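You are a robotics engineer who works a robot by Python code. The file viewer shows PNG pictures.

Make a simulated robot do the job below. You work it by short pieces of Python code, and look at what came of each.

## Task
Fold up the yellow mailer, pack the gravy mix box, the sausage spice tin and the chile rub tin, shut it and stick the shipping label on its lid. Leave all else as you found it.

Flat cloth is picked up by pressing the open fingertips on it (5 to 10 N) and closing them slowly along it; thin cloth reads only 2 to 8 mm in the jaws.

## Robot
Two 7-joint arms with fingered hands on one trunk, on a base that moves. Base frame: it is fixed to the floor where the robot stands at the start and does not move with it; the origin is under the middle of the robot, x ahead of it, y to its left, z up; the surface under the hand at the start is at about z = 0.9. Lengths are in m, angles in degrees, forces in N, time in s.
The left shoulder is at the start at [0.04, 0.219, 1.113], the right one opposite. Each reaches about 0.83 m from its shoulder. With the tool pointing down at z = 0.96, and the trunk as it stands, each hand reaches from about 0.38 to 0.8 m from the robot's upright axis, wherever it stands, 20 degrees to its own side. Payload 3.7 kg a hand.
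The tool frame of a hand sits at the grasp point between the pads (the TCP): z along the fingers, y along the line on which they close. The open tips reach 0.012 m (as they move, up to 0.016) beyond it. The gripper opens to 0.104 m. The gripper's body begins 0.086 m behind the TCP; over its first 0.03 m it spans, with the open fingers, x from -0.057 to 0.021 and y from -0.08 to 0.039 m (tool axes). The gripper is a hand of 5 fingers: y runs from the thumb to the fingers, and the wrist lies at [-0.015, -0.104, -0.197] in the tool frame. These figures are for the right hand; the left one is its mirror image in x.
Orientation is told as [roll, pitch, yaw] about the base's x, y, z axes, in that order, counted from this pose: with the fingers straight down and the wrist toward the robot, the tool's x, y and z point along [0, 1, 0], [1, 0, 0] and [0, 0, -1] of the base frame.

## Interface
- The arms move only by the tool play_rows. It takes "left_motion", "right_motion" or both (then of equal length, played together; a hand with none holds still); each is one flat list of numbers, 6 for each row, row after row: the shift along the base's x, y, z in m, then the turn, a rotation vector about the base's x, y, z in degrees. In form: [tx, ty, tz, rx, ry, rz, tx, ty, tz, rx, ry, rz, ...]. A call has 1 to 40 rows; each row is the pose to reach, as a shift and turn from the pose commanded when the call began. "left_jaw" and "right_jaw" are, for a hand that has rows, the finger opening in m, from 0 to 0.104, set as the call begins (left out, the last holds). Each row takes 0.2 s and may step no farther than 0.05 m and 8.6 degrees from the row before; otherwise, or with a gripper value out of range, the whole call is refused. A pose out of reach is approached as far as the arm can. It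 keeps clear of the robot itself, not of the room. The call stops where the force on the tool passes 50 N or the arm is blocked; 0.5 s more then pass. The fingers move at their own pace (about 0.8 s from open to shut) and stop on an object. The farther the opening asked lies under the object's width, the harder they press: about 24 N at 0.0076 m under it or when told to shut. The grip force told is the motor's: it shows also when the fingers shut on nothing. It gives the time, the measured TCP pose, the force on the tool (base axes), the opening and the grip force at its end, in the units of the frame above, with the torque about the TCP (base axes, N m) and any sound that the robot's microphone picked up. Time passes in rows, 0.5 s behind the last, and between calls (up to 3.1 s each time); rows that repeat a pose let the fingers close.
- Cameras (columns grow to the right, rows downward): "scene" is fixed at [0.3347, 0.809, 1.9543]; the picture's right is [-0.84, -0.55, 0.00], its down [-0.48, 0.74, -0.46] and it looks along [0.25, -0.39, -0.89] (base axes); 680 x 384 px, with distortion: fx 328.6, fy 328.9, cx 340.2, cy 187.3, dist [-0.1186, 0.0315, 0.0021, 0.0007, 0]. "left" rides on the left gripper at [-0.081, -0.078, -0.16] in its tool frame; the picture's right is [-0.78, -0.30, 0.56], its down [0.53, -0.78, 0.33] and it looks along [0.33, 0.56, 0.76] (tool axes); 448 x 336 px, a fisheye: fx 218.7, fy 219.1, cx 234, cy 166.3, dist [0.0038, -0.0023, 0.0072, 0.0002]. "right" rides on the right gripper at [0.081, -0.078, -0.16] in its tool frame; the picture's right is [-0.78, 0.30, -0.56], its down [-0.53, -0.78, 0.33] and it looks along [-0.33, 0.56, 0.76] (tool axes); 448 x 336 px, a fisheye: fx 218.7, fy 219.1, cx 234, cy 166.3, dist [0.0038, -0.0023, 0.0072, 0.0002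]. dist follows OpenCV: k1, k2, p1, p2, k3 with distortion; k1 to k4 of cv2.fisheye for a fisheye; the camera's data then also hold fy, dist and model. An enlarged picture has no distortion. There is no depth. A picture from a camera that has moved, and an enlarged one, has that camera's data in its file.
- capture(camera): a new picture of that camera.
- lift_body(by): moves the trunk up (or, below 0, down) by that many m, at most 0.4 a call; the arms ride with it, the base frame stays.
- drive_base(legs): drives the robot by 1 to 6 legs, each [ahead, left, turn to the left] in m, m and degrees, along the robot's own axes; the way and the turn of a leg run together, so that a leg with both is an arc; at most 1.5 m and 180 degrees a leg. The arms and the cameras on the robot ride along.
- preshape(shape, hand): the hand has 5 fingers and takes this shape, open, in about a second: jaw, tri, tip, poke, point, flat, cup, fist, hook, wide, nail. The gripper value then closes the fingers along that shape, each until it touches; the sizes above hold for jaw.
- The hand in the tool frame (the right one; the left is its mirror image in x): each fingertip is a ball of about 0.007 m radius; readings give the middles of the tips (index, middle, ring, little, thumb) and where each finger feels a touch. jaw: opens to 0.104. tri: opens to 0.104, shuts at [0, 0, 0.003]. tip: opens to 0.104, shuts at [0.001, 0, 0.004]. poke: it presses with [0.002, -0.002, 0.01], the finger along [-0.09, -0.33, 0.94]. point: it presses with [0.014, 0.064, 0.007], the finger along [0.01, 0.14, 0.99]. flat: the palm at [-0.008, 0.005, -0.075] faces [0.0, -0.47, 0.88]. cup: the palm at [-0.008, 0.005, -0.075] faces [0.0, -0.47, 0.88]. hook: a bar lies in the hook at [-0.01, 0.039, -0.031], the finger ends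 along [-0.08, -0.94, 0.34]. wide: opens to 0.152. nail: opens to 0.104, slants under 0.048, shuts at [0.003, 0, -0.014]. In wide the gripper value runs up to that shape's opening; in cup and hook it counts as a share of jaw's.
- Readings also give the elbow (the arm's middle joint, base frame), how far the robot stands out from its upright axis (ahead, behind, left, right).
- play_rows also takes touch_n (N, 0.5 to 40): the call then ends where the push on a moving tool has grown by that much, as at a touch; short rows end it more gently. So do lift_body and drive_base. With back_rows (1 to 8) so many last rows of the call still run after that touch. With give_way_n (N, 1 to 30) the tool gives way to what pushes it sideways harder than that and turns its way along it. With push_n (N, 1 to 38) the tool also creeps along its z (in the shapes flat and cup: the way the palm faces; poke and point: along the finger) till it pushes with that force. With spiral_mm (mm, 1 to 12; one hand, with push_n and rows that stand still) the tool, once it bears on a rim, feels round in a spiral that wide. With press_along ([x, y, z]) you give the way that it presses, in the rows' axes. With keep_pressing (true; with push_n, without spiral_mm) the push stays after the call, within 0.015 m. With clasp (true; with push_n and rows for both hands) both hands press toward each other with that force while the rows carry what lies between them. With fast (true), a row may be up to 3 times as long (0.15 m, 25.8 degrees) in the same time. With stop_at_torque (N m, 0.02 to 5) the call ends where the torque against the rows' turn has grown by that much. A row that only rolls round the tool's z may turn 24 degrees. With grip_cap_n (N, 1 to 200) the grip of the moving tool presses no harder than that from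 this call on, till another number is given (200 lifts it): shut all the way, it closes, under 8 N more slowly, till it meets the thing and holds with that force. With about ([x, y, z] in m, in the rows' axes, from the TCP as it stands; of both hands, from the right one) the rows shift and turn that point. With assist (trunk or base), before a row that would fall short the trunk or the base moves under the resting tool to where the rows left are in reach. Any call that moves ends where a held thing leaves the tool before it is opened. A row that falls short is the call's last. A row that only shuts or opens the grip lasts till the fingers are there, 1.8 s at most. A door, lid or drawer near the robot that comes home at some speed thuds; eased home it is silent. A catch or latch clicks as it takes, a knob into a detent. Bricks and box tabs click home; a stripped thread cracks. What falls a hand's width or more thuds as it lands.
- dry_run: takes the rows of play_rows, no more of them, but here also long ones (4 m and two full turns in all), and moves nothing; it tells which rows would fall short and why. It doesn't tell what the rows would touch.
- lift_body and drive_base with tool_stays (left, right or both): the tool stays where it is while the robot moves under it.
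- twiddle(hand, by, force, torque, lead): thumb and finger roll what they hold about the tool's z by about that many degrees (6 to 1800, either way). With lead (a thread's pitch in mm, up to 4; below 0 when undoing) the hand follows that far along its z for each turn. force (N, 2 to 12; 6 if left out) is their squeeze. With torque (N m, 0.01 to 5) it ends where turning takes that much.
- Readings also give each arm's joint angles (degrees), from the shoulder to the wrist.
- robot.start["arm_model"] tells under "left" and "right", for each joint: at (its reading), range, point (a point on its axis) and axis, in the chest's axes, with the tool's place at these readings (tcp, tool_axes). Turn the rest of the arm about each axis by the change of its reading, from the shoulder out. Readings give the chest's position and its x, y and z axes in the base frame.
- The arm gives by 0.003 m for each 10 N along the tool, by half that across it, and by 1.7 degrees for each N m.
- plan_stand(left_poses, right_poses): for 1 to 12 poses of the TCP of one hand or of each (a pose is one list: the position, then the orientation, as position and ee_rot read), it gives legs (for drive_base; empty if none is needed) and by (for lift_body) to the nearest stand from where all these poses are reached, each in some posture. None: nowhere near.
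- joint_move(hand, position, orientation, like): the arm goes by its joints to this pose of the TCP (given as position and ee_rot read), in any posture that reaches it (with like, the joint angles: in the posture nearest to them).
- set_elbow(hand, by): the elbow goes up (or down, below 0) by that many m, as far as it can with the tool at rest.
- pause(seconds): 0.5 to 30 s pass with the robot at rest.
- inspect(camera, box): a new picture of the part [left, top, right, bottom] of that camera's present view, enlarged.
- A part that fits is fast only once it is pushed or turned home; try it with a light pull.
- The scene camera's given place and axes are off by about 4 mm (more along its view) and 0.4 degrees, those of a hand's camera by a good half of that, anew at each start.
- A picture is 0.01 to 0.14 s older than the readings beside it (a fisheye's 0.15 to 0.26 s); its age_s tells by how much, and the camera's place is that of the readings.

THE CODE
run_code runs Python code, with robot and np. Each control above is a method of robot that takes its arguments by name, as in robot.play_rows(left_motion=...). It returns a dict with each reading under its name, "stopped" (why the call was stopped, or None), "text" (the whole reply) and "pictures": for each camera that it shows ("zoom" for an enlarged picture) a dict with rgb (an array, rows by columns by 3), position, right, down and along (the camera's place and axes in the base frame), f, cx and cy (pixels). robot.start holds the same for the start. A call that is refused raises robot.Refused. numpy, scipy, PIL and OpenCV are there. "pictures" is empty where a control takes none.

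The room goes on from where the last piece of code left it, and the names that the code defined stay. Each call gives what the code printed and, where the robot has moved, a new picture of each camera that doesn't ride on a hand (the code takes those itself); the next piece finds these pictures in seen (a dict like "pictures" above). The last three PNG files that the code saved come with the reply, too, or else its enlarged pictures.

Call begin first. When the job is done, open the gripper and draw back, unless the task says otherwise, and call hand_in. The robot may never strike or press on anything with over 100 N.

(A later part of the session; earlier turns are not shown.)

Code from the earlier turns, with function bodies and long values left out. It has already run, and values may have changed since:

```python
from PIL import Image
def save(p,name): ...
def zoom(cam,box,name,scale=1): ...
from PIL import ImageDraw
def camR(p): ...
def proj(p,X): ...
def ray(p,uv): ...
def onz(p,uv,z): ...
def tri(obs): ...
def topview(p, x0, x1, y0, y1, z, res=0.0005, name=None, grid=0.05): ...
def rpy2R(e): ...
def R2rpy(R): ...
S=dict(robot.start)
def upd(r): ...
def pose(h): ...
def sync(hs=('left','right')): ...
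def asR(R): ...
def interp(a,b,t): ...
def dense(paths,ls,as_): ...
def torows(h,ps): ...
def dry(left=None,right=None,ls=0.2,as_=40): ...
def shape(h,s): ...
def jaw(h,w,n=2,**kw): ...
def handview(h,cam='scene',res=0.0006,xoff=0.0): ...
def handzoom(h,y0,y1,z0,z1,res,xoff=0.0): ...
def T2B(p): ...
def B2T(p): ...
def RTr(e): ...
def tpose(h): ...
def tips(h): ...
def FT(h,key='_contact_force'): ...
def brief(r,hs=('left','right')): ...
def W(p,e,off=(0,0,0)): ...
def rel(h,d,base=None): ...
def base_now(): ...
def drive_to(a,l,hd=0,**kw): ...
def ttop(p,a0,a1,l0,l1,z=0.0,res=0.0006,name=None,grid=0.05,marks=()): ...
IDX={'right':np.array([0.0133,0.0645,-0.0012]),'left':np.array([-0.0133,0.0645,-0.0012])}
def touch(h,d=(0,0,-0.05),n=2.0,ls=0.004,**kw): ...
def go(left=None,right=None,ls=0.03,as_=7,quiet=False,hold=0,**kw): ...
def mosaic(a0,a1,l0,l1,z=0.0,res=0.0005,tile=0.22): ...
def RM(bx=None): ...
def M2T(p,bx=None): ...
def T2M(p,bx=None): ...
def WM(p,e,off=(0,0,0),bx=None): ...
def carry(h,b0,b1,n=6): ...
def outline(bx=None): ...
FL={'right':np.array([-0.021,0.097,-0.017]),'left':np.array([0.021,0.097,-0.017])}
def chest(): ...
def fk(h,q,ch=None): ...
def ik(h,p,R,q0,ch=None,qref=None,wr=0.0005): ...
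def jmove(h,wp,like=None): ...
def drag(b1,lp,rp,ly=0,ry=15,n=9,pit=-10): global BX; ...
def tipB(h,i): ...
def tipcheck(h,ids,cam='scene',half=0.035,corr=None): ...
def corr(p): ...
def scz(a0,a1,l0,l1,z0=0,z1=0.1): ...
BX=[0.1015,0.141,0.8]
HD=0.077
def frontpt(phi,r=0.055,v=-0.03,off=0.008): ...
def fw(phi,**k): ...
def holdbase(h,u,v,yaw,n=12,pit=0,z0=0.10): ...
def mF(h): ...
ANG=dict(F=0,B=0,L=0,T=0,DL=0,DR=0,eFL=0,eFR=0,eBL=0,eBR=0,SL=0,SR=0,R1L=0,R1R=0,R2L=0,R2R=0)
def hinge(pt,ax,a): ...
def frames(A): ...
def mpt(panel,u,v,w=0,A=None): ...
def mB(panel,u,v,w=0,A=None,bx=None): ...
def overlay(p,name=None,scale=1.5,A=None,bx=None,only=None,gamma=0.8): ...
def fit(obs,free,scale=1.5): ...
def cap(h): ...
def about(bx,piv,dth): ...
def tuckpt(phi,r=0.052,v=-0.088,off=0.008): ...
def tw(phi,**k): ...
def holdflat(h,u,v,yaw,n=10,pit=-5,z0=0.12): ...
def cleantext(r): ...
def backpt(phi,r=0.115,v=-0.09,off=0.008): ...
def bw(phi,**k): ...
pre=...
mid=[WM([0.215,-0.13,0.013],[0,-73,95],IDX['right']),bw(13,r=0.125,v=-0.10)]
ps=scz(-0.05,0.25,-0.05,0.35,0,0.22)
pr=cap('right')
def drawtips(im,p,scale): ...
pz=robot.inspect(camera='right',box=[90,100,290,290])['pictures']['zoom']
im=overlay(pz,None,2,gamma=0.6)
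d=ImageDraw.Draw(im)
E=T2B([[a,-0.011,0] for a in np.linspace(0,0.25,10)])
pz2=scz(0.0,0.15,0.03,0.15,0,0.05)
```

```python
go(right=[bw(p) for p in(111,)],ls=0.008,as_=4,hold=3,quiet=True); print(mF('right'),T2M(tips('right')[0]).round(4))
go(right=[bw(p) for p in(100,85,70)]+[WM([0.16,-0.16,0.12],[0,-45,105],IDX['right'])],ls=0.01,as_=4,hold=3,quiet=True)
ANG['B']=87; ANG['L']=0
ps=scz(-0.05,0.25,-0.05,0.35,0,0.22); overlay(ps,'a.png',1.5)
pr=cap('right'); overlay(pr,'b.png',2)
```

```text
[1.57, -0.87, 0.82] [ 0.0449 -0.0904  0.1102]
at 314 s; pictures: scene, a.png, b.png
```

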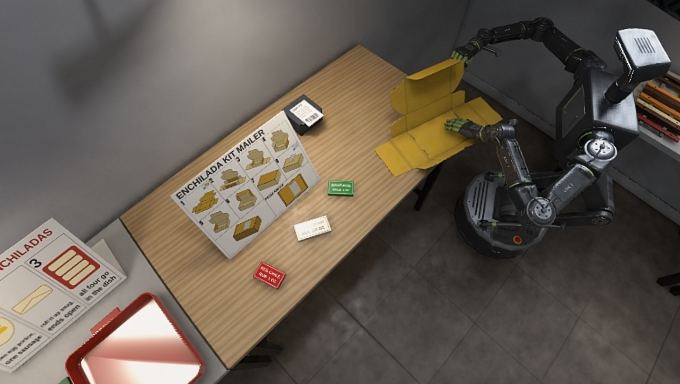

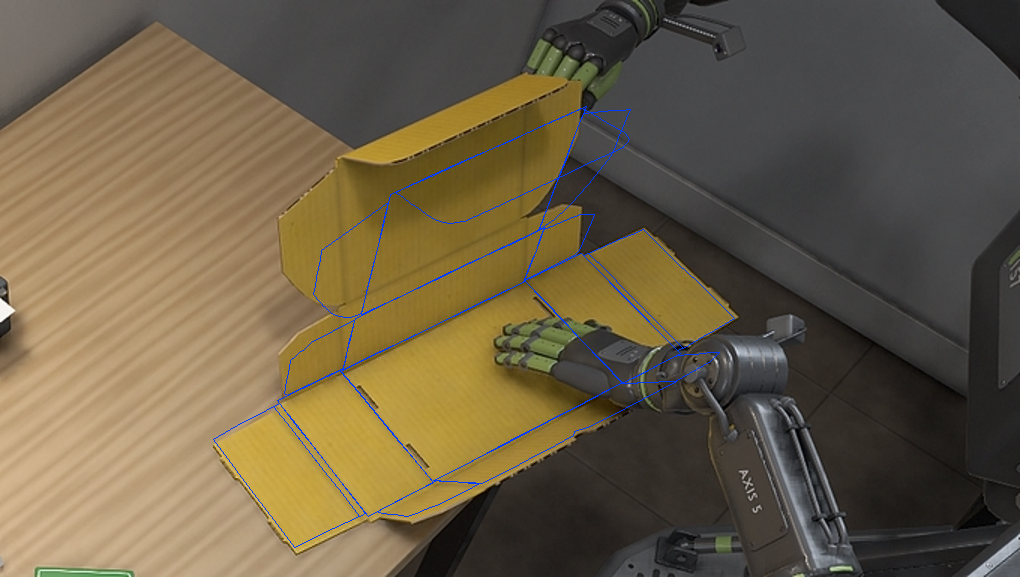

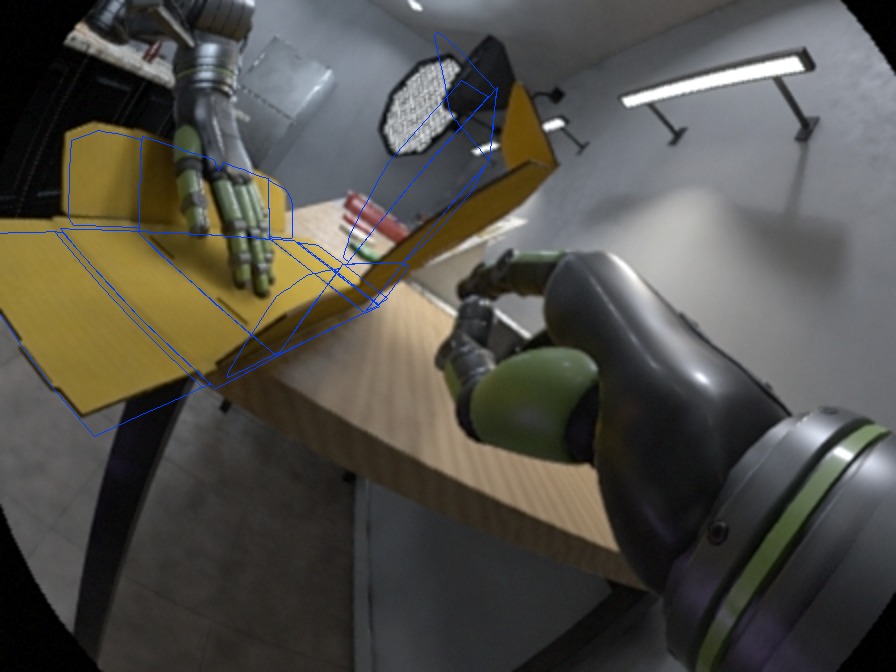

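```python
fit([(ps,'R2L',.071,.2783,(213,442)),(ps,'R2L',-.071,.2783,(296,553)),(ps,'R2R',.071,-.2783,(649,230)),(ps,'R2R',-.071,-.2783,(738,317)),(ps,'DL',.2735,.1768,(279,218)),(ps,'DR',.2735,-.1768,(581,80)),(ps,'eBR',.136,-.1902,(581,207)),(ps,'eBL',.136,.1902,(279,356)),(ps,'B',.154,-.1175,(524,217))],['a','l','t','B','L'])
go(right=[bw(p) for p in(70,85,100,111)],ls=0.01,as_=4,hold=3,quiet=True); print(mF('right'))
for i in range(4):
    upd(robot.pause(seconds=4)); print(mF('right'))
go(right=[bw(p) for p in(100,85,70)]+[WM([0.16,-0.16,0.12],[0,-45,105],IDX['right'])],ls=0.01,as_=4,hold=3,quiet=True)
ps=scz(-0.05,0.25,-0.05,0.35,0,0.22); overlay(ps,'a.png',1.5)
```

```text
{'a': 0.0679, 'l': 0.1495, 't': -15.5015, 'B': 64.1934, 'L': 4.2514} res mm [3.1, 1.1, 1.9, -1.6, -4.9, 1.6, -1.2, 3.6, 0.3, -0.5, -0.7, 2.0, -0.7, -0.2, 0.5, -4.6, 2.3, -0.4]
[1.54, -0.3, -0.14]
[1.07, -0.26, 0.33]
[0.96, -0.27, 0.22]
[1.0, -0.15, 0.45]
[1.03, -0.33, 0.23]
at 340 s; pictures: scene, a.png
```

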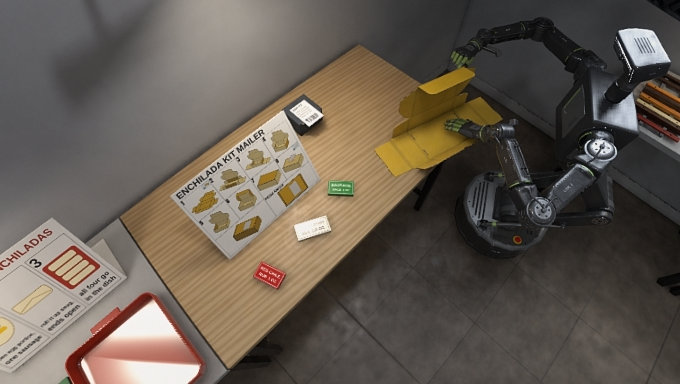

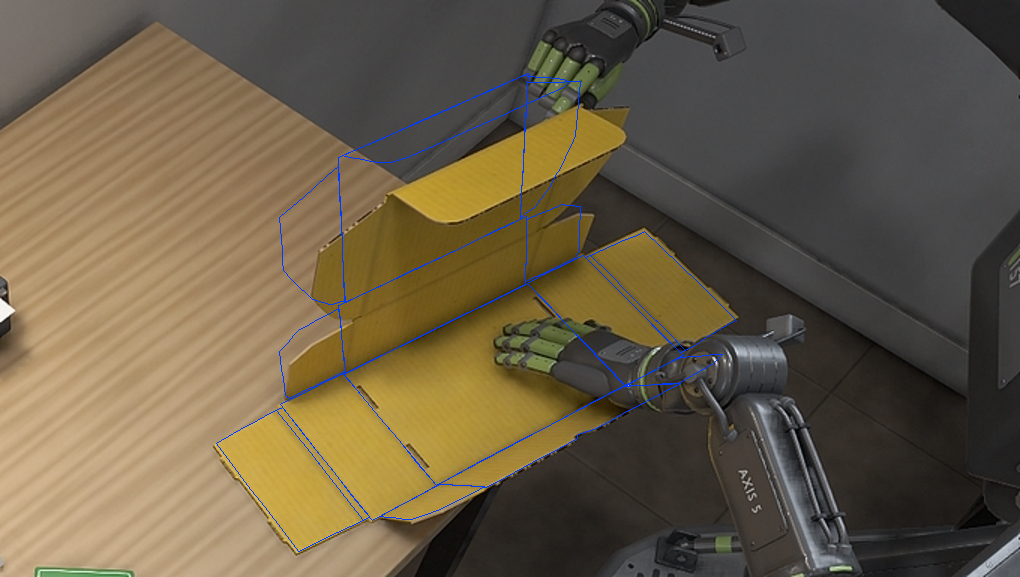

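```python
fit([(ps,'R2L',.071,.2783,(213,442)),(ps,'R2L',-.071,.2783,(296,553)),(ps,'R2R',.071,-.2783,(649,230)),(ps,'R2R',-.071,-.2783,(738,317)),(ps,'DL',.2735,.1768,(318,251)),(ps,'DR',.2735,-.1768,(629,107)),(ps,'eBR',.136,-.1902,(594,214)),(ps,'eBL',.136,.1902,(288,367)),(ps,'B',.154,.1175,(352,320)),(ps,'L',.305,.1098,(388,195))],['a','l','t','B','L'])
go(right=[WM([0.14,-0.22,0.10],[0,-45,100],IDX['right'])],quiet=True,hold=2)
pr=cap('right'); drawtips(overlay(pr,None,2),pr,2).save('a.png')
pl=cap('left'); drawtips(overlay(pl,None,2),pl,2).save('b.png')
```

```text
{'a': 0.0682, 'l': 0.1504, 't': -15.5292, 'B': 83.7035, 'L': 2.5196} res mm [2.2, 1.4, 1.0, -1.2, -5.7, 2.1, -2.0, 4.1, 1.9, -0.7, -1.2, 1.3, -0.3, 1.5, 2.6, -5.2, 2.3, -1.2, 0.1, -0.8]
at 342 s; pictures: scene, a.png, b.png
```

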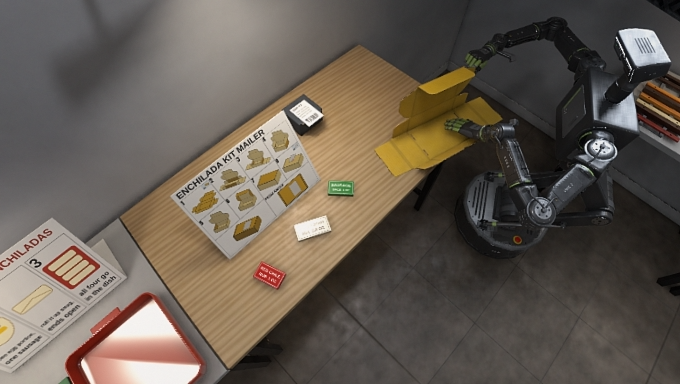

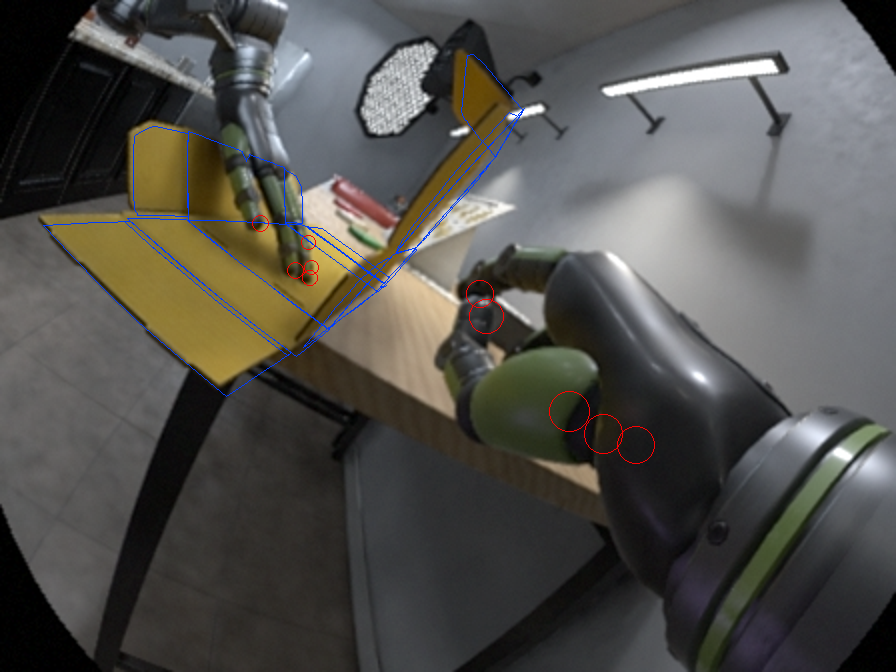

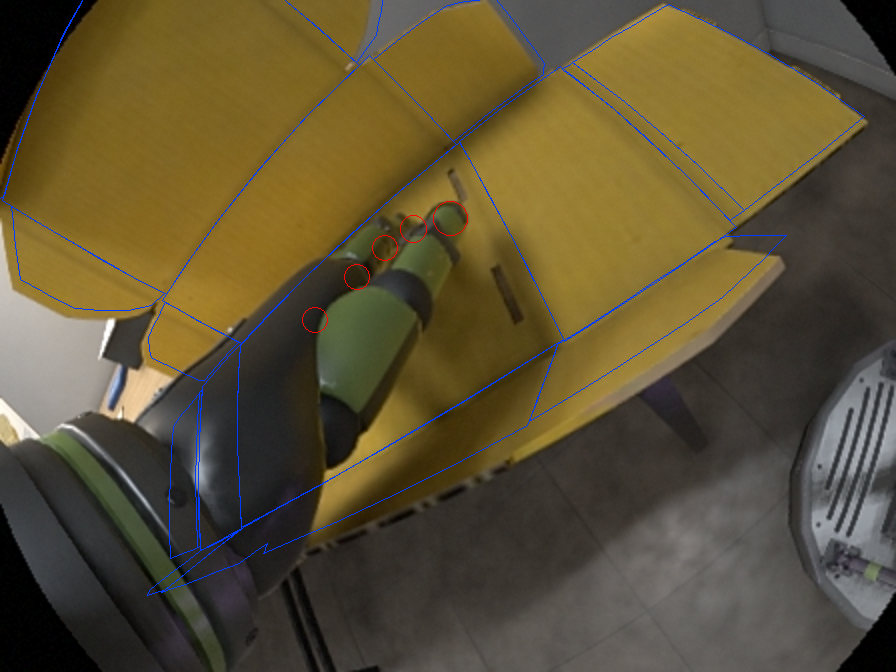

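```python
def release(h,dz=0.03):
    go(**{h:[rel(h,(0,0,0.004))]*1+[rel(h,(0,0,0.008))]},ls=0.002,quiet=True); sync([h]); go(**{h:[rel(h,(0,0,dz))]},quiet=True)
release('left',0.02)
holdflat('left',0.012,0.0,0,n=12,pit=2,z0=0.04)
def earpt(name,phi,r=0.055,hz=0.036,off=0.008):
    s=1 if name[-1]=='L' else -1; b=1 if name[1]=='B' else -1
    return mpt(name,b*(HD+hz),s*(0.1175+r),-off,dict(ANG,**{name:phi}))
def ew(phi,**k): return WM(earpt('eBR',phi,**k),[0,-28,np.interp(phi,[0,60,110],[102,95,85])],IDX['right'])
go(right=[ew(-15,off=0.015)])
go(right=[ew(p) for p in range(0,91,15)],ls=0.005,as_=4,hold=3,quiet=True); print(mF('right'),S.get('right_touch'))
ANG['eBR']=90
ps=scz(-0.05,0.2,-0.05,0.2,0,0.12); overlay(ps,'a.png',1.5)
pl=cap('left'); drawtips(overlay(pl,None,2),pl,2).save('b.png')
```

```text
OFF left 0.0106 2.4
    left_touch: [-, [0.0114, 0.1088, -0.0179], -, -, -]
left p [-0.0225, 0.1548, -0.01] r [-0.1, 2.0, -15.7] F [-4.5, 0.8, 9.4] idx [0.0678, 0.1173, 0.0106] w 0.0962 g 0.0
    left_touch: [-, [0.0112, 0.1079, -0.0184], -, -, -]
right p [0.1388, -0.0989, 0.0027] r [-0.4, -27.9, 86.6] F [-0.4, 0.1, -0.7] idx [0.1279, -0.0444, 0.0325] w 0.0961 g 0.0
[-0.4, -1.23, -0.05] [[0.013, 0.0688, 0.0053], None, None, None, None]
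at 356 s; pictures: scene, a.png, b.png
```

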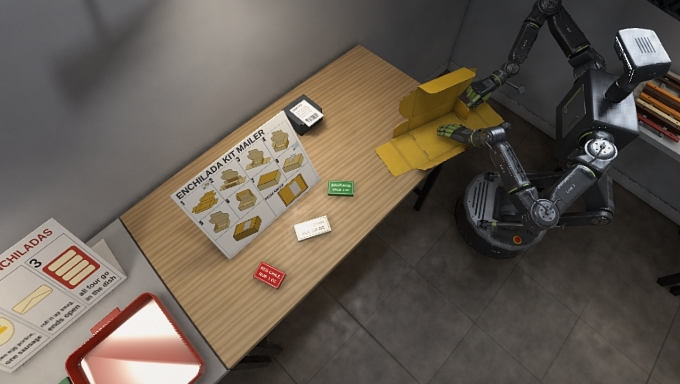

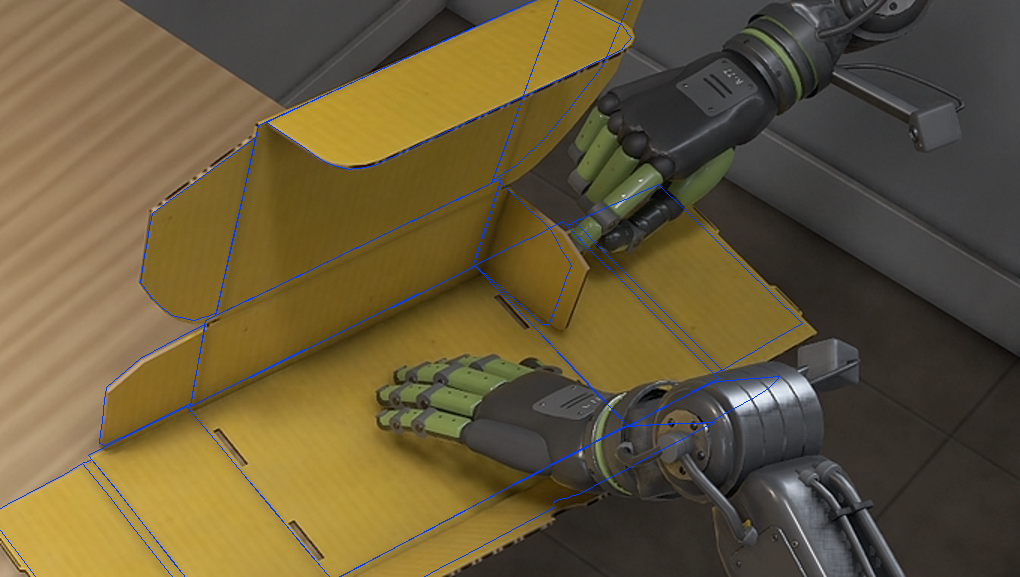

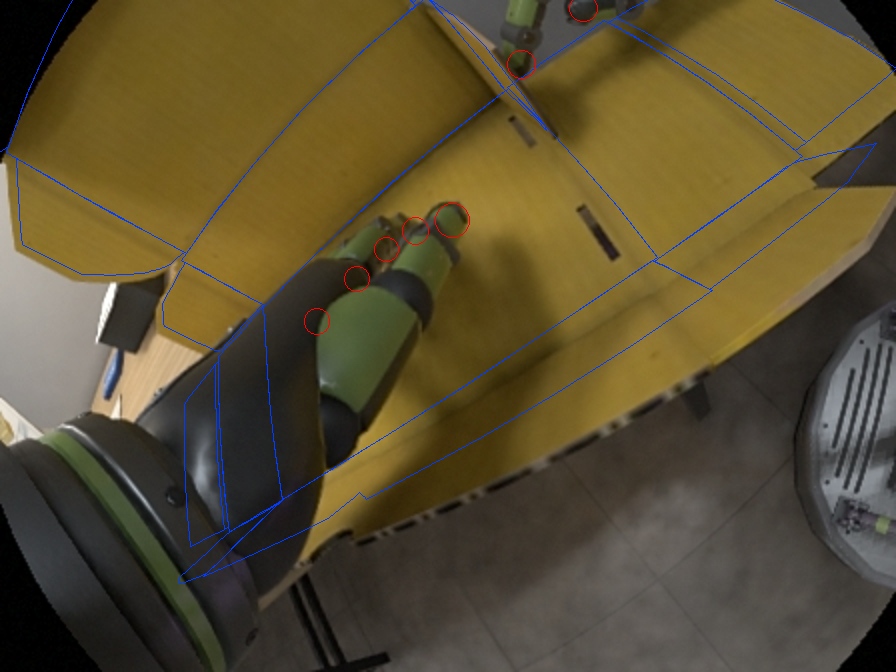

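```python
k=1.5/2
BX[:]=[BX[0]-0.006,BX[1]+0.001,BX[2]]; 
ps2=scz(-0.12,0.25,-0.15,0.45,0,0.2)
overlay(ps2,'b.png',1.5)
go(right=[ew(p) for p in (97,104,112)],ls=0.004,as_=4,hold=3,quiet=True); print(mF('right'),S.get('right_touch'))
upd(robot.pause(seconds=12)); print(mF('right'))
pl1=cap('left')
go(right=[ew(p) for p in (100,85,70)]+[ew(60,off=0.03)],ls=0.008,as_=4,hold=3,quiet=True)
ANG['eBR']=90
ps=scz(-0.05,0.2,-0.05,0.2,0,0.12); overlay(ps,'a.png',1.5)
pl=cap('left'); Image.fromarray(np.hstack([np.array(overlay(pl1,None,2,A=dict(ANG,eBR=111)).crop((300,0,800,400))),np.array(overlay(pl,None,2).crop((300,0,800,400)))])).save('c.png')
```

```text
[-0.63, -0.44, 0.35] [[0.0101, 0.0692, 0.0053], None, None, None, None]
[-0.3, -0.63, -0.01]
at 374 s; pictures: scene, b.png, a.png, c.png
```

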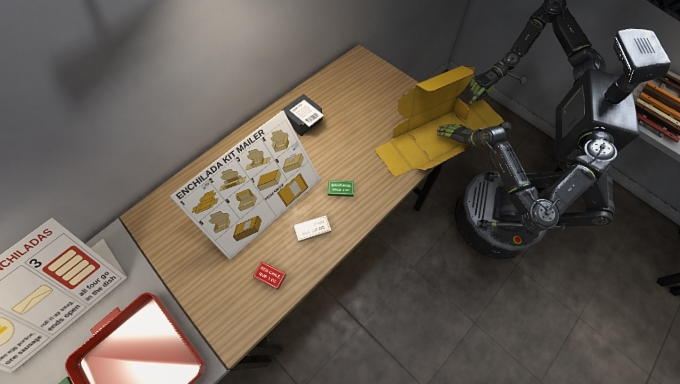

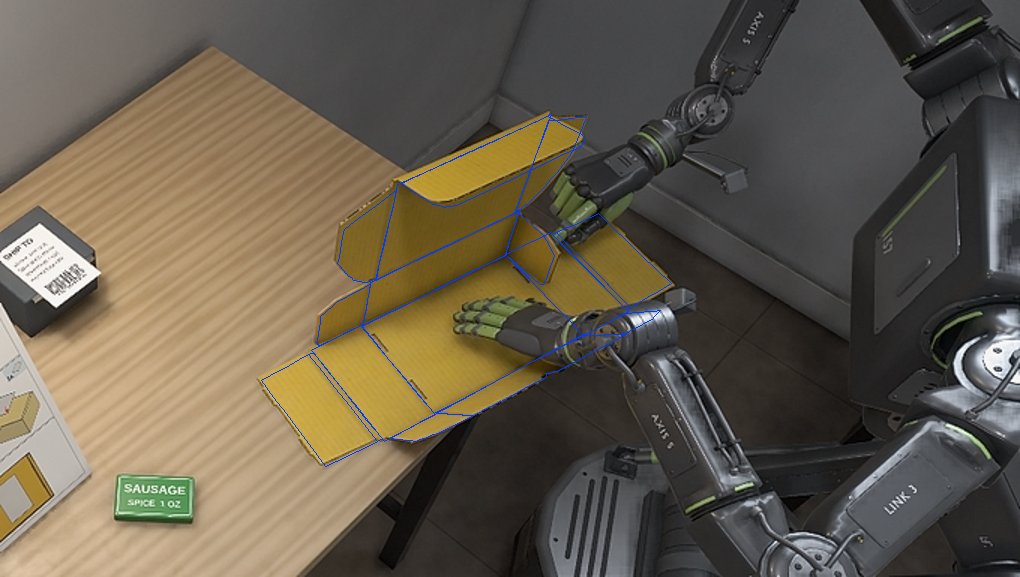

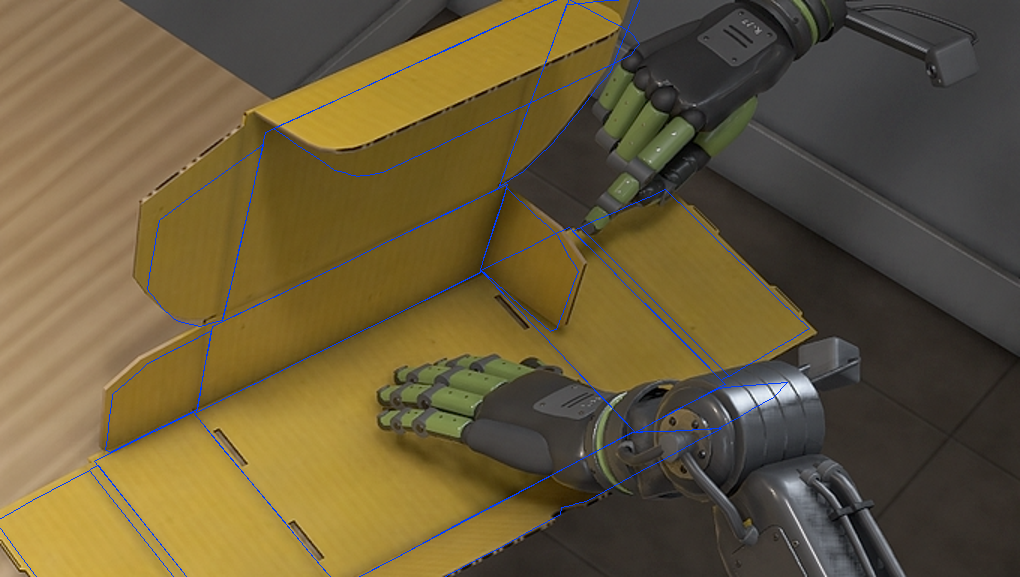

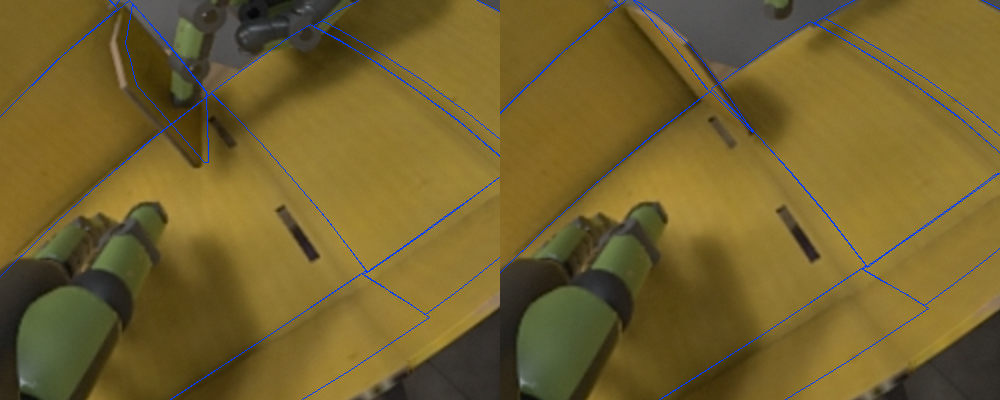

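```python
ANG['eBR']=87; ANG['B']=81
piv=T2M(tips('left')[1]); print(piv)
BX2=about(BX,piv[:2],20); print(BX2)
go(right=[WM([0.04,-0.26,0.10],[0,-10,70],IDX['right']),WM([-0.10,-0.25,0.08],[0,15,50],IDX['right']),WM([-0.10,-0.25,-0.003],[0,15,50],IDX['right'])],quiet=False)
go(left=[(None,None)]*5,push_n=5,press_along=[0,0,-1],keep_pressing=True,quiet=True)
steps=[about(BX,piv[:2],t) for t in np.linspace(0,20,7)]
go(right=[W(M2T([-0.080,-0.25,-0.003],b),[0,15,35],IDX['right']) for b in steps],ls=0.006)
BX[:]=BX2
go(right=[rel('right',(-0.02,-0.01,0.0)),rel('right',(-0.02,-0.05,0.12))],quiet=True)
ps=scz(-0.12,0.25,-0.15,0.45,0,0.2); overlay(ps,'a.png',1.5)
```

```text
[ 0.0248921  -0.01105007  0.0081    ]
[np.float64(0.05752227070944563), np.float64(0.14317606670256242), 4.470843446417204]
OFF right 0.1796 38.0
    left_touch: [-, [0.0116, 0.1059, -0.0147], -, -, -] | right hand out of reach, approached as far as the arm can: row 5 (row 5: joint 3, 4 at its end (1 is at the shoulder); short by 0.027 m and 6.0 degrees)
right p [0.0181, -0.1536, 0.0727] r [0.9, -13.7, 59.6] F [0.6, 0.1, -0.5] idx [0.0366, -0.094, 0.0879] w 0.0959 g 0.0
OFF right 0.0981 34.7
    left_touch: [-, [0.0101, 0.1054, -0.0126], -, -, -] | right hand out of reach, approached as far as the arm can: row 3 (row 3: joint 4 at its end (1 is at the shoulder); short by 0.008 m and 1.0 degrees)
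right p [0.0109, -0.1502, 0.0682] r [1.0, -11.3, 57.8] F [-0.4, -0.1, 0.7] idx [0.0316, -0.0908, 0.0809] w 0.0959 g 0.0
OFF right 0.1311 0.5
    left_touch: [-, [0.01, 0.1047, -0.0126], -, -, -] | right hand out of reach, approached as far as the arm can: row 1 (row 1: joint 4 at its end (1 is at the shoulder); short by 0.022 m and 0.0 degrees)
at 379 s; pictures: scene, a.png
```

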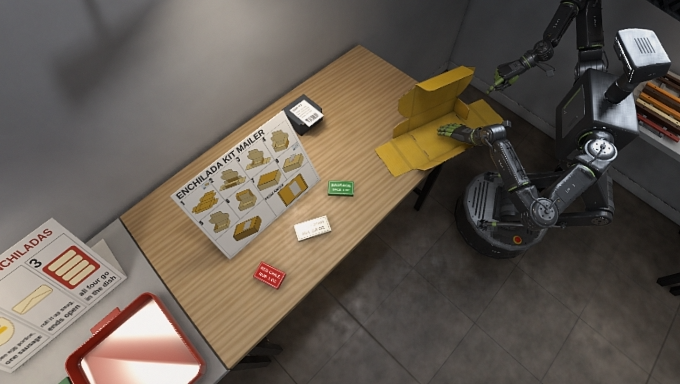

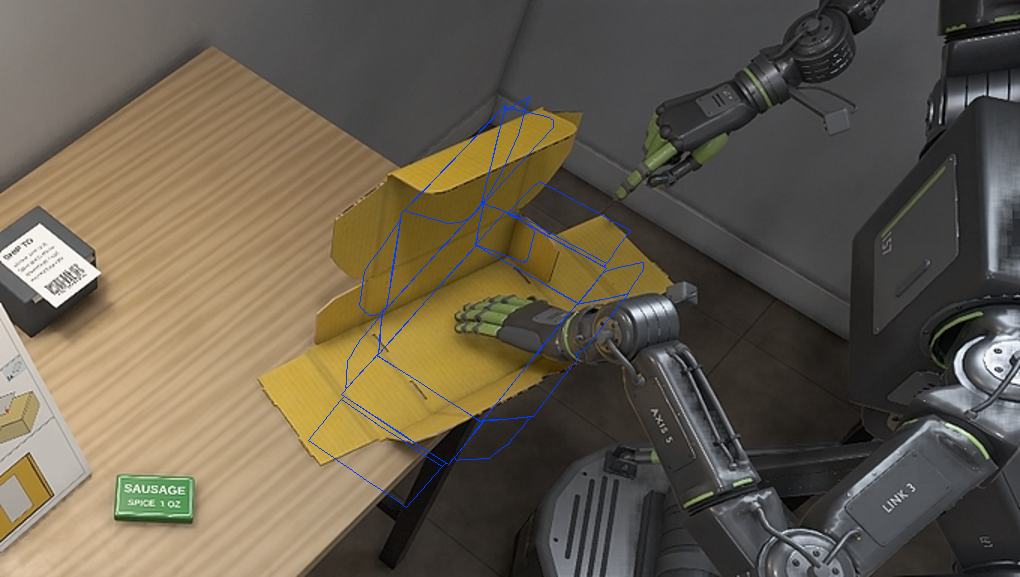

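```python
BX[:]=about(BX,piv[:2],-20); print(BX)
_go2=go
class Miss(Exception): pass
def go(*a,lax=False,**kw):
    r=_go2(*a,**kw)
    if not lax and (r['bad'] or (r['stopped'] and 'touch_n' not in kw)): raise Miss('fell short or stopped')
    return r
def release(h,dz=0.03):
    p,R=pose(h); fw_=R[:,1].copy(); fw_[2]=0; fw_/=np.linalg.norm(fw_)
    d=np.array([0,0,dz])+fw_*0.004
    upd(robot.play_rows(**{h+'_motion':[*map(float,d),0,0,0]*3})); sync([h])
release('left',0.035)
go(left=[rel('left',(-0.03,0.0,0.06))],quiet=True)
r=upd(robot.lift_body(by=0.13)); sync()
brief(r)
r=upd(robot.drive_base(legs=[[-0.10,0,0],[0,0,-25]])); sync(); print(base_now(),r['stopped']); brief(r)
```

```text
[np.float64(0.06217502490157162), np.float64(0.15141101355839173), -15.529156553582796]
left p [-0.0493, 0.1523, 0.2176] r [-0.4, 4.5, -15.7] F [-0.5, 0.2, -0.5] idx [0.0419, 0.1147, 0.2341] w 0.0962 g 0.0
right p [0.0096, -0.1481, 0.1978] r [1.1, -10.8, 57.9] F [0.0, 0.3, -0.1] idx [0.0302, -0.0886, 0.21] w 0.0959 g 0.0
(np.float64(-0.4527583288607346), np.float64(-0.2594088387993651), 15.8) stopped in leg 2: the robot was blocked (the scanner: something stands in an arm's way); the commanded pose is now the measured one
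left p [-0.0854, 0.0569, 0.2193] r [-0.4, 4.4, -24.9] F [-0.5, 1.2, 0.2] idx [-0.0015, 0.0053, 0.2359] w 0.0962 g 0.1
right p [-0.0744, -0.2507, 0.1996] r [1.1, -10.7, 48.6] F [-0.6, -0.4, 0.5] idx [-0.0445, -0.1952, 0.2117] w 0.0959 g 0.0
STOPPED: stopped in leg 2: the robot was blocked (the scanner: something stands in an arm's way); the commanded pose is now the measured one
at 388 s; pictures: scene
```

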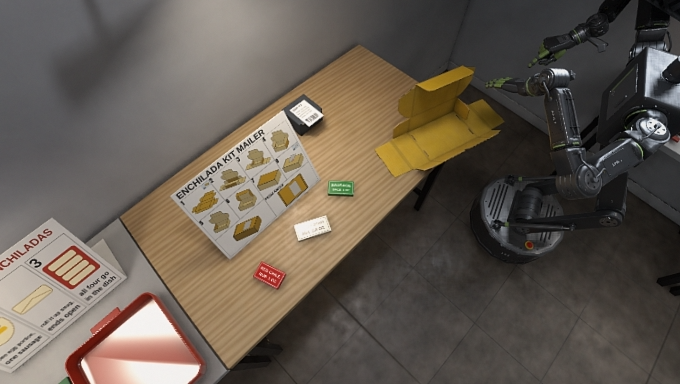

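```python
r=drive_to(-0.50,0.13,15.8)
if not r['stopped']:
    r=upd(robot.drive_base(legs=[[0,0,-15.8]])); sync(); print(base_now(),r['stopped'])
brief(r); print(S['left_joint angles'],S['right_joint angles'],S['trunk travel left (down, up)'])
ps=scz(-0.12,0.25,-0.15,0.45,0,0.2); overlay(ps,'a.png',1.5)
```

```text
base [-0.454 -0.251 16.1  ] stopped in leg 1: the robot was blocked (the scanner: something stands in an arm's way); the commanded pose is now the measured one
left p [-0.087, 0.0657, 0.2191] r [-0.4, 4.4, -24.9] F [-0.5, -0.3, -0.8] idx [-0.0031, 0.014, 0.2357] w 0.0962 g 0.1
right p [-0.0739, -0.2409, 0.1983] r [1.1, -10.7, 48.6] F [0.2, -0.2, 0.0] idx [-0.044, -0.1854, 0.2104] w 0.0959 g 0.0
STOPPED: stopped in leg 1: the robot was blocked (the scanner: something stands in an arm's way); the commanded pose is now the measured one
[86.0, 60.4, -63.2, 114.9, 90.5, -80.3, 14.2] [152.1, 42.0, -142.4, 143.8, 55.6, -32.2, 86.9] [-0.451, 0.02]
at 391 s; pictures: scene, a.png
```

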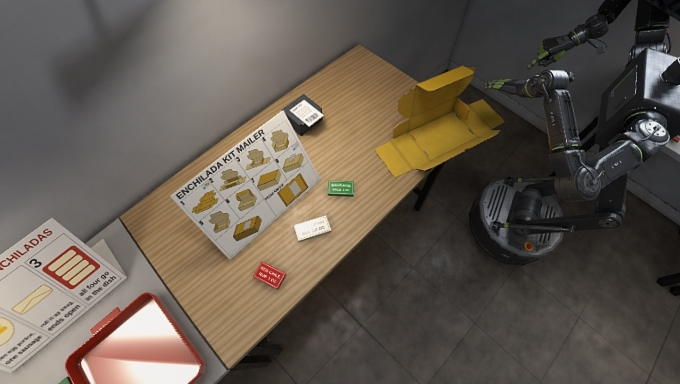

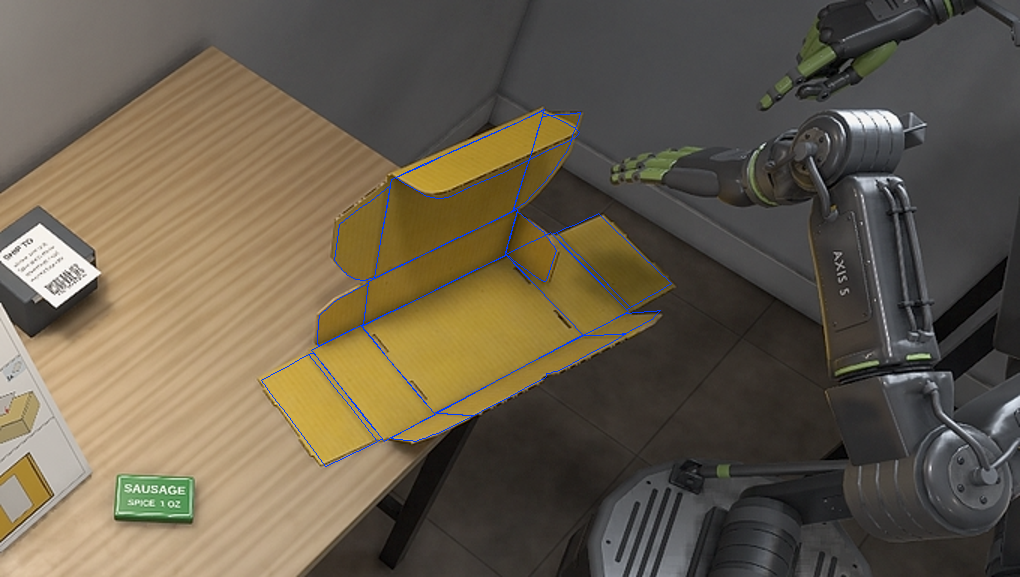

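```python
print(B2T(S['left_elbow']).round(2),B2T(S['right_elbow']).round(2),S['stands out'])
go(right=[W([0.08,-0.30,0.22],[0,-20,25])],lax=True)
print(B2T(S['right_elbow']).round(2),S['right_joint angles'],S['stands out'])
r=upd(robot.set_elbow(hand='right',by=-0.15)); sync(); print(B2T(S['right_elbow']).round(2),S['right_joint angles'],S['stands out'])
```

```text
[-0.38  0.27  0.31] [-0.18 -0.61  0.52] [0.548, 0.305, 0.561, 0.498]
right p [0.0806, -0.3004, 0.2219] r [0.3, -20.0, 24.9] F [0.1, 0.0, 0.5] idx [0.1279, -0.2628, 0.2436] w 0.0959 g 0.0
[-0.15 -0.67  0.42] [129.9, 58.9, -123.7, 128.3, 50.0, -53.1, 77.7] [0.567, 0.306, 0.56, 0.555]
[-0.12 -0.66  0.28] [73.3, 59.4, -58.1, 128.5, 46.9, -75.9, 56.1] [0.566, 0.303, 0.561, 0.555]
at 395 s; pictures: scene
```

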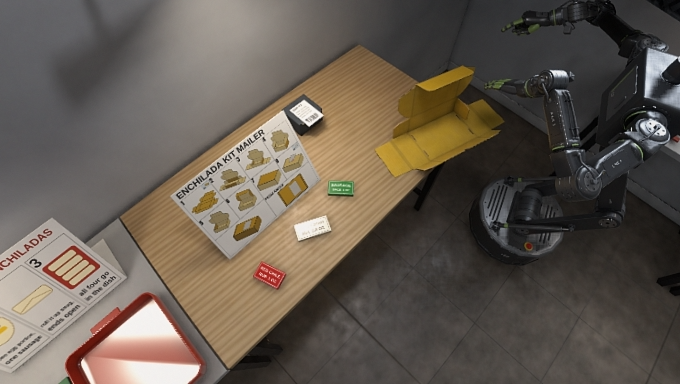

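```python
go(right=[W([0.02,-0.36,0.38],[0,-20,25])],left=[W([-0.08,0.10,0.38],[0,-10,-5])],lax=True)
print(B2T(S['left_elbow']).round(2),B2T(S['right_elbow']).round(2))
r=drive_to(-0.445,0.13,16)
brief(r)
```

```text
left p [-0.081, 0.0985, 0.3807] r [-0.1, -9.9, -5.0] F [0.6, 0.0, 0.8] idx [0.0084, 0.079, 0.4209] w 0.0962 g 0.1
right p [0.0203, -0.3572, 0.3802] r [0.1, -19.9, 25.0] F [0.1, -0.4, -0.8] idx [0.0676, -0.3195, 0.4017] w 0.0959 g 0.1
[-0.39  0.27  0.37] [-0.13 -0.67  0.35]
base [-0.447  0.127 16.2  ] None
left p [-0.0723, 0.4801, 0.3795] r [-0.2, -9.8, -4.7] F [0.6, 0.3, -1.1] idx [0.0172, 0.4611, 0.4196] w 0.0962 g 0.1
right p [0.0329, 0.0244, 0.3799] r [-0.2, -20.1, 25.5] F [-0.1, 0.5, -0.4] idx [0.0798, 0.0625, 0.4016] w 0.0959 g 0.0
at 400 s; pictures: scene
```

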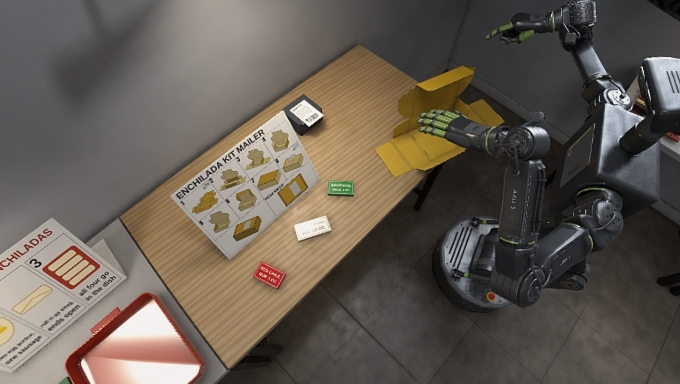

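```python
r=upd(robot.drive_base(legs=[[0,0,-16.2]])); sync()
drive_to(-0.50,0.15,0)
piv=np.array([0.02,0.0]); BX2=about(BX,piv,20); print(BX2)
steps=[about(BX,piv,t) for t in np.linspace(0,20,7)]
RP=[W([-0.03,-0.2,0.2],[0,0,20],IDX['right']),WM([-0.10,-0.25,0.08],[0,15,30],IDX['right']),WM([-0.10,-0.25,-0.003],[0,15,30],IDX['right'])]
RP2=[W(M2T([-0.080,-0.25,-0.003],b),[0,15,15],IDX['right']) for b in steps]
dry(right=RP+RP2)
LP=[W([0.0,0.35,0.2],[0,-5,-60],FL['left']),WM([0.02,0.0,0.10],[0,-3,-60],FL['left']),WM([0.02,0.0,0.01],[0,-3,-60],FL['left'])]
dry(left=LP)
```

```text
base [-0.502  0.151 -0.4  ] None
[np.float64(0.061505769021648754), np.float64(0.14449740379659132), 4.470843446417204]
every row is in reach
right fingertips at the last pose, as now bent (base frame): [[0.307, -0.332, 0.894], [0.256, -0.359, 0.967], [0.255, -0.374, 0.973], [0.257, -0.386, 0.978], [0.283, -0.329, 0.929]]
every row is in reach
left fingertips at the last pose, as now bent (base frame): [[0.405, -0.098, 0.917], [0.429, -0.107, 0.911], [0.45, -0.097, 0.916], [0.471, -0.074, 0.928], [0.374, -0.059, 0.937]]
at 403 s; pictures: scene
```

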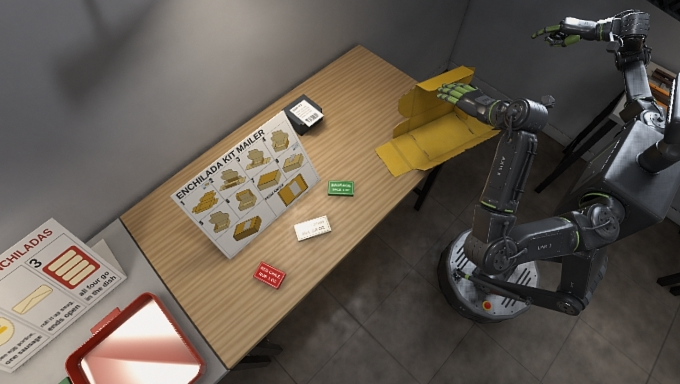

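```python
go(left=LP[:1],right=RP[:1],quiet=True)
holdflat('left',0.02,0.0,-60,n=5,pit=-3,z0=0.08)
go(right=RP[1:])
go(right=RP2,ls=0.006)
BX[:]=BX2
go(right=[rel('right',(-0.02,-0.01,0.0)),rel('right',(-0.06,-0.03,0.08))],quiet=True)
ps=scz(-0.12,0.25,-0.15,0.45,0,0.2); overlay(ps,'a.png',1.5)
pl=cap('left'); drawtips(overlay(pl,None,2),pl,2).save('b.png')
```

```text
left_touch: [-, [0.0114, 0.1072, -0.0165], -, -, -]
left p [0.0398, 0.228, -0.0183] r [0.2, -4.1, -75.6] F [-0.4, 0.3, 5.2] idx [0.0519, 0.1337, 0.0125] w 0.0962 g 0.1
    left_touch: [-, [0.0114, 0.1056, -0.0145], -, -, -]
right p [-0.1558, -0.0917, 0.0103] r [0.3, 14.9, 14.4] F [0.8, -0.1, -0.3] idx [-0.1007, -0.0629, -0.0055] w 0.0959 g 0.2
    left_touch: [-, [0.0098, 0.105, -0.0133], -, -, -] | right_touch: [[0.0133, 0.0678, -0.0087], -, -, -, -]
right p [-0.0538, -0.1407, 0.0094] r [0.5, 14.9, 15.1] F [-1.3, 0.2, 0.4] idx [0.0009, -0.1112, -0.0064] w 0.0959 g 0.0
at 422 s; pictures: scene, a.png, b.png
```

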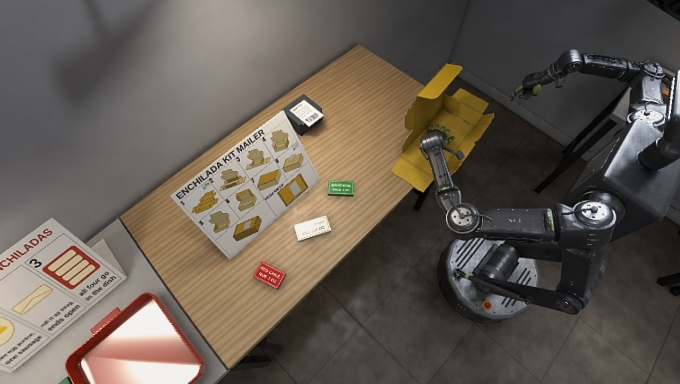

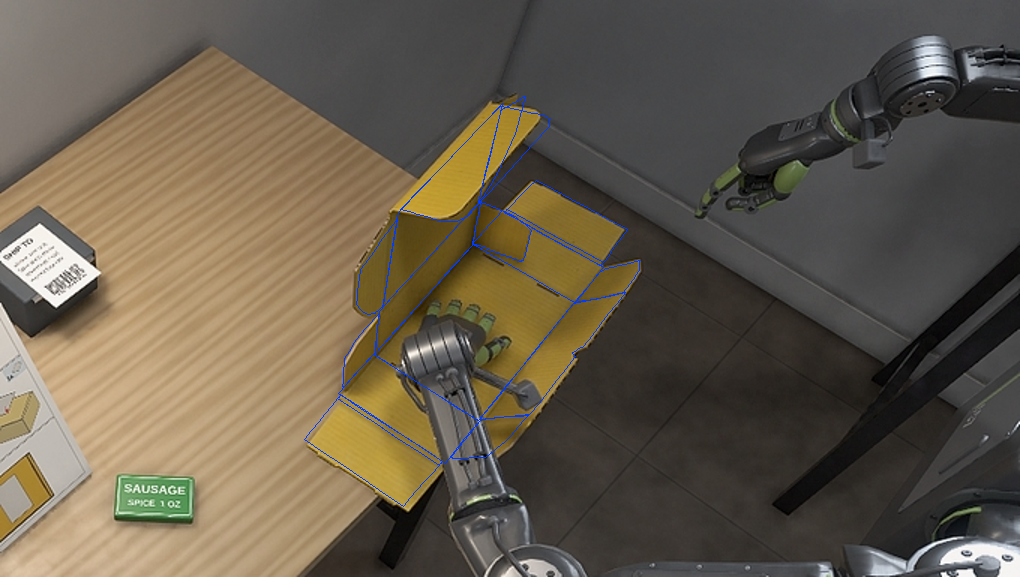

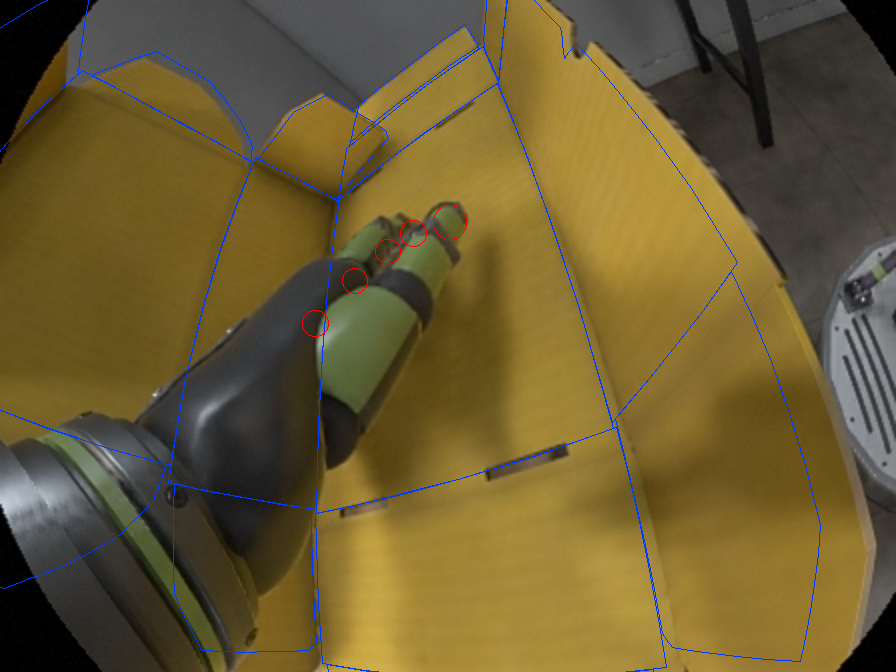

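```python
fit([(ps,'R2L',.071,.2783,(305,442)),(ps,'R2L',-.071,.2783,(404,510)),(ps,'R2R',.071,-.2783,(533,181)),(ps,'R2R',-.071,-.2783,(625,228)),(ps,'eFR',-.136,-.1902,(640,260)),(ps,'F',-.1435,0,(572,355)),(ps,'L',.305,.1098,(392,211)),(ps,'DL',.2735,.1768,(354,267))],['a','l','t','F','B'])
go(left=[(None,None)]*8,push_n=13,press_along=[0,0,-1],keep_pressing=True,quiet=True)
def fw(phi,r=0.055,v=-0.02,off=0.008): return WM(mpt('F',-HD-r,v,-off,dict(ANG,F=phi)),[0,np.interp(phi,[40,110],[-50,-30]),30],IDX['right'])
go(right=[WM([-0.17,-0.12,0.05],[0,-45,30],IDX['right']),fw(35,off=0.02)],quiet=True)
go(right=[fw(p) for p in range(45,96,10)],ls=0.003,as_=4,hold=3,quiet=True); print(mF('right'),mF('left'))
go(right=[fw(p) for p in (100,106,112)],ls=0.002,as_=4,hold=3,quiet=True); print(mF('right'),mF('left'),T2M(tips('right')[0]).round(4))
upd(robot.pause(seconds=12)); print(mF('right'),T2M(tips('right')[0]).round(4))
ps=scz(-0.05,0.2,-0.05,0.35,0,0.1); overlay(ps,'a.png',1.5,A=dict(ANG,F=110))
go(right=[fw(p) for p in (100,85,70)]+[fw(70,off=0.03)],ls=0.008,as_=4,hold=3,quiet=True)
ANG['F']=88
ps=scz(-0.05,0.2,-0.05,0.35,0,0.1); overlay(ps,'b.png',1.5)
pl=cap('left'); drawtips(overlay(pl,None,2),pl,2).save('c.png')
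```

```text
{'a': 0.0615, 'l': 0.1461, 't': 5.031, 'F': 49.8386, 'B': 78.7763} res mm [0.6, -0.5, 0.6, -2.6, 0.8, -1.3, -0.1, 1.5, -1.6, 1.8, 0.8, -1.4, -1.6, 0.2, 0.6, 2.7]
[-4.19, 0.17, -0.49] [1.13, -0.15, 13.08]
[-4.42, 0.03, 0.53] [0.47, 0.31, 13.02] [-0.0616 -0.0227  0.0539]
[-3.04, 0.18, 1.93] [-0.0603 -0.0224  0.0519]
at 452 s; pictures: scene, a.png, b.png, c.png
```

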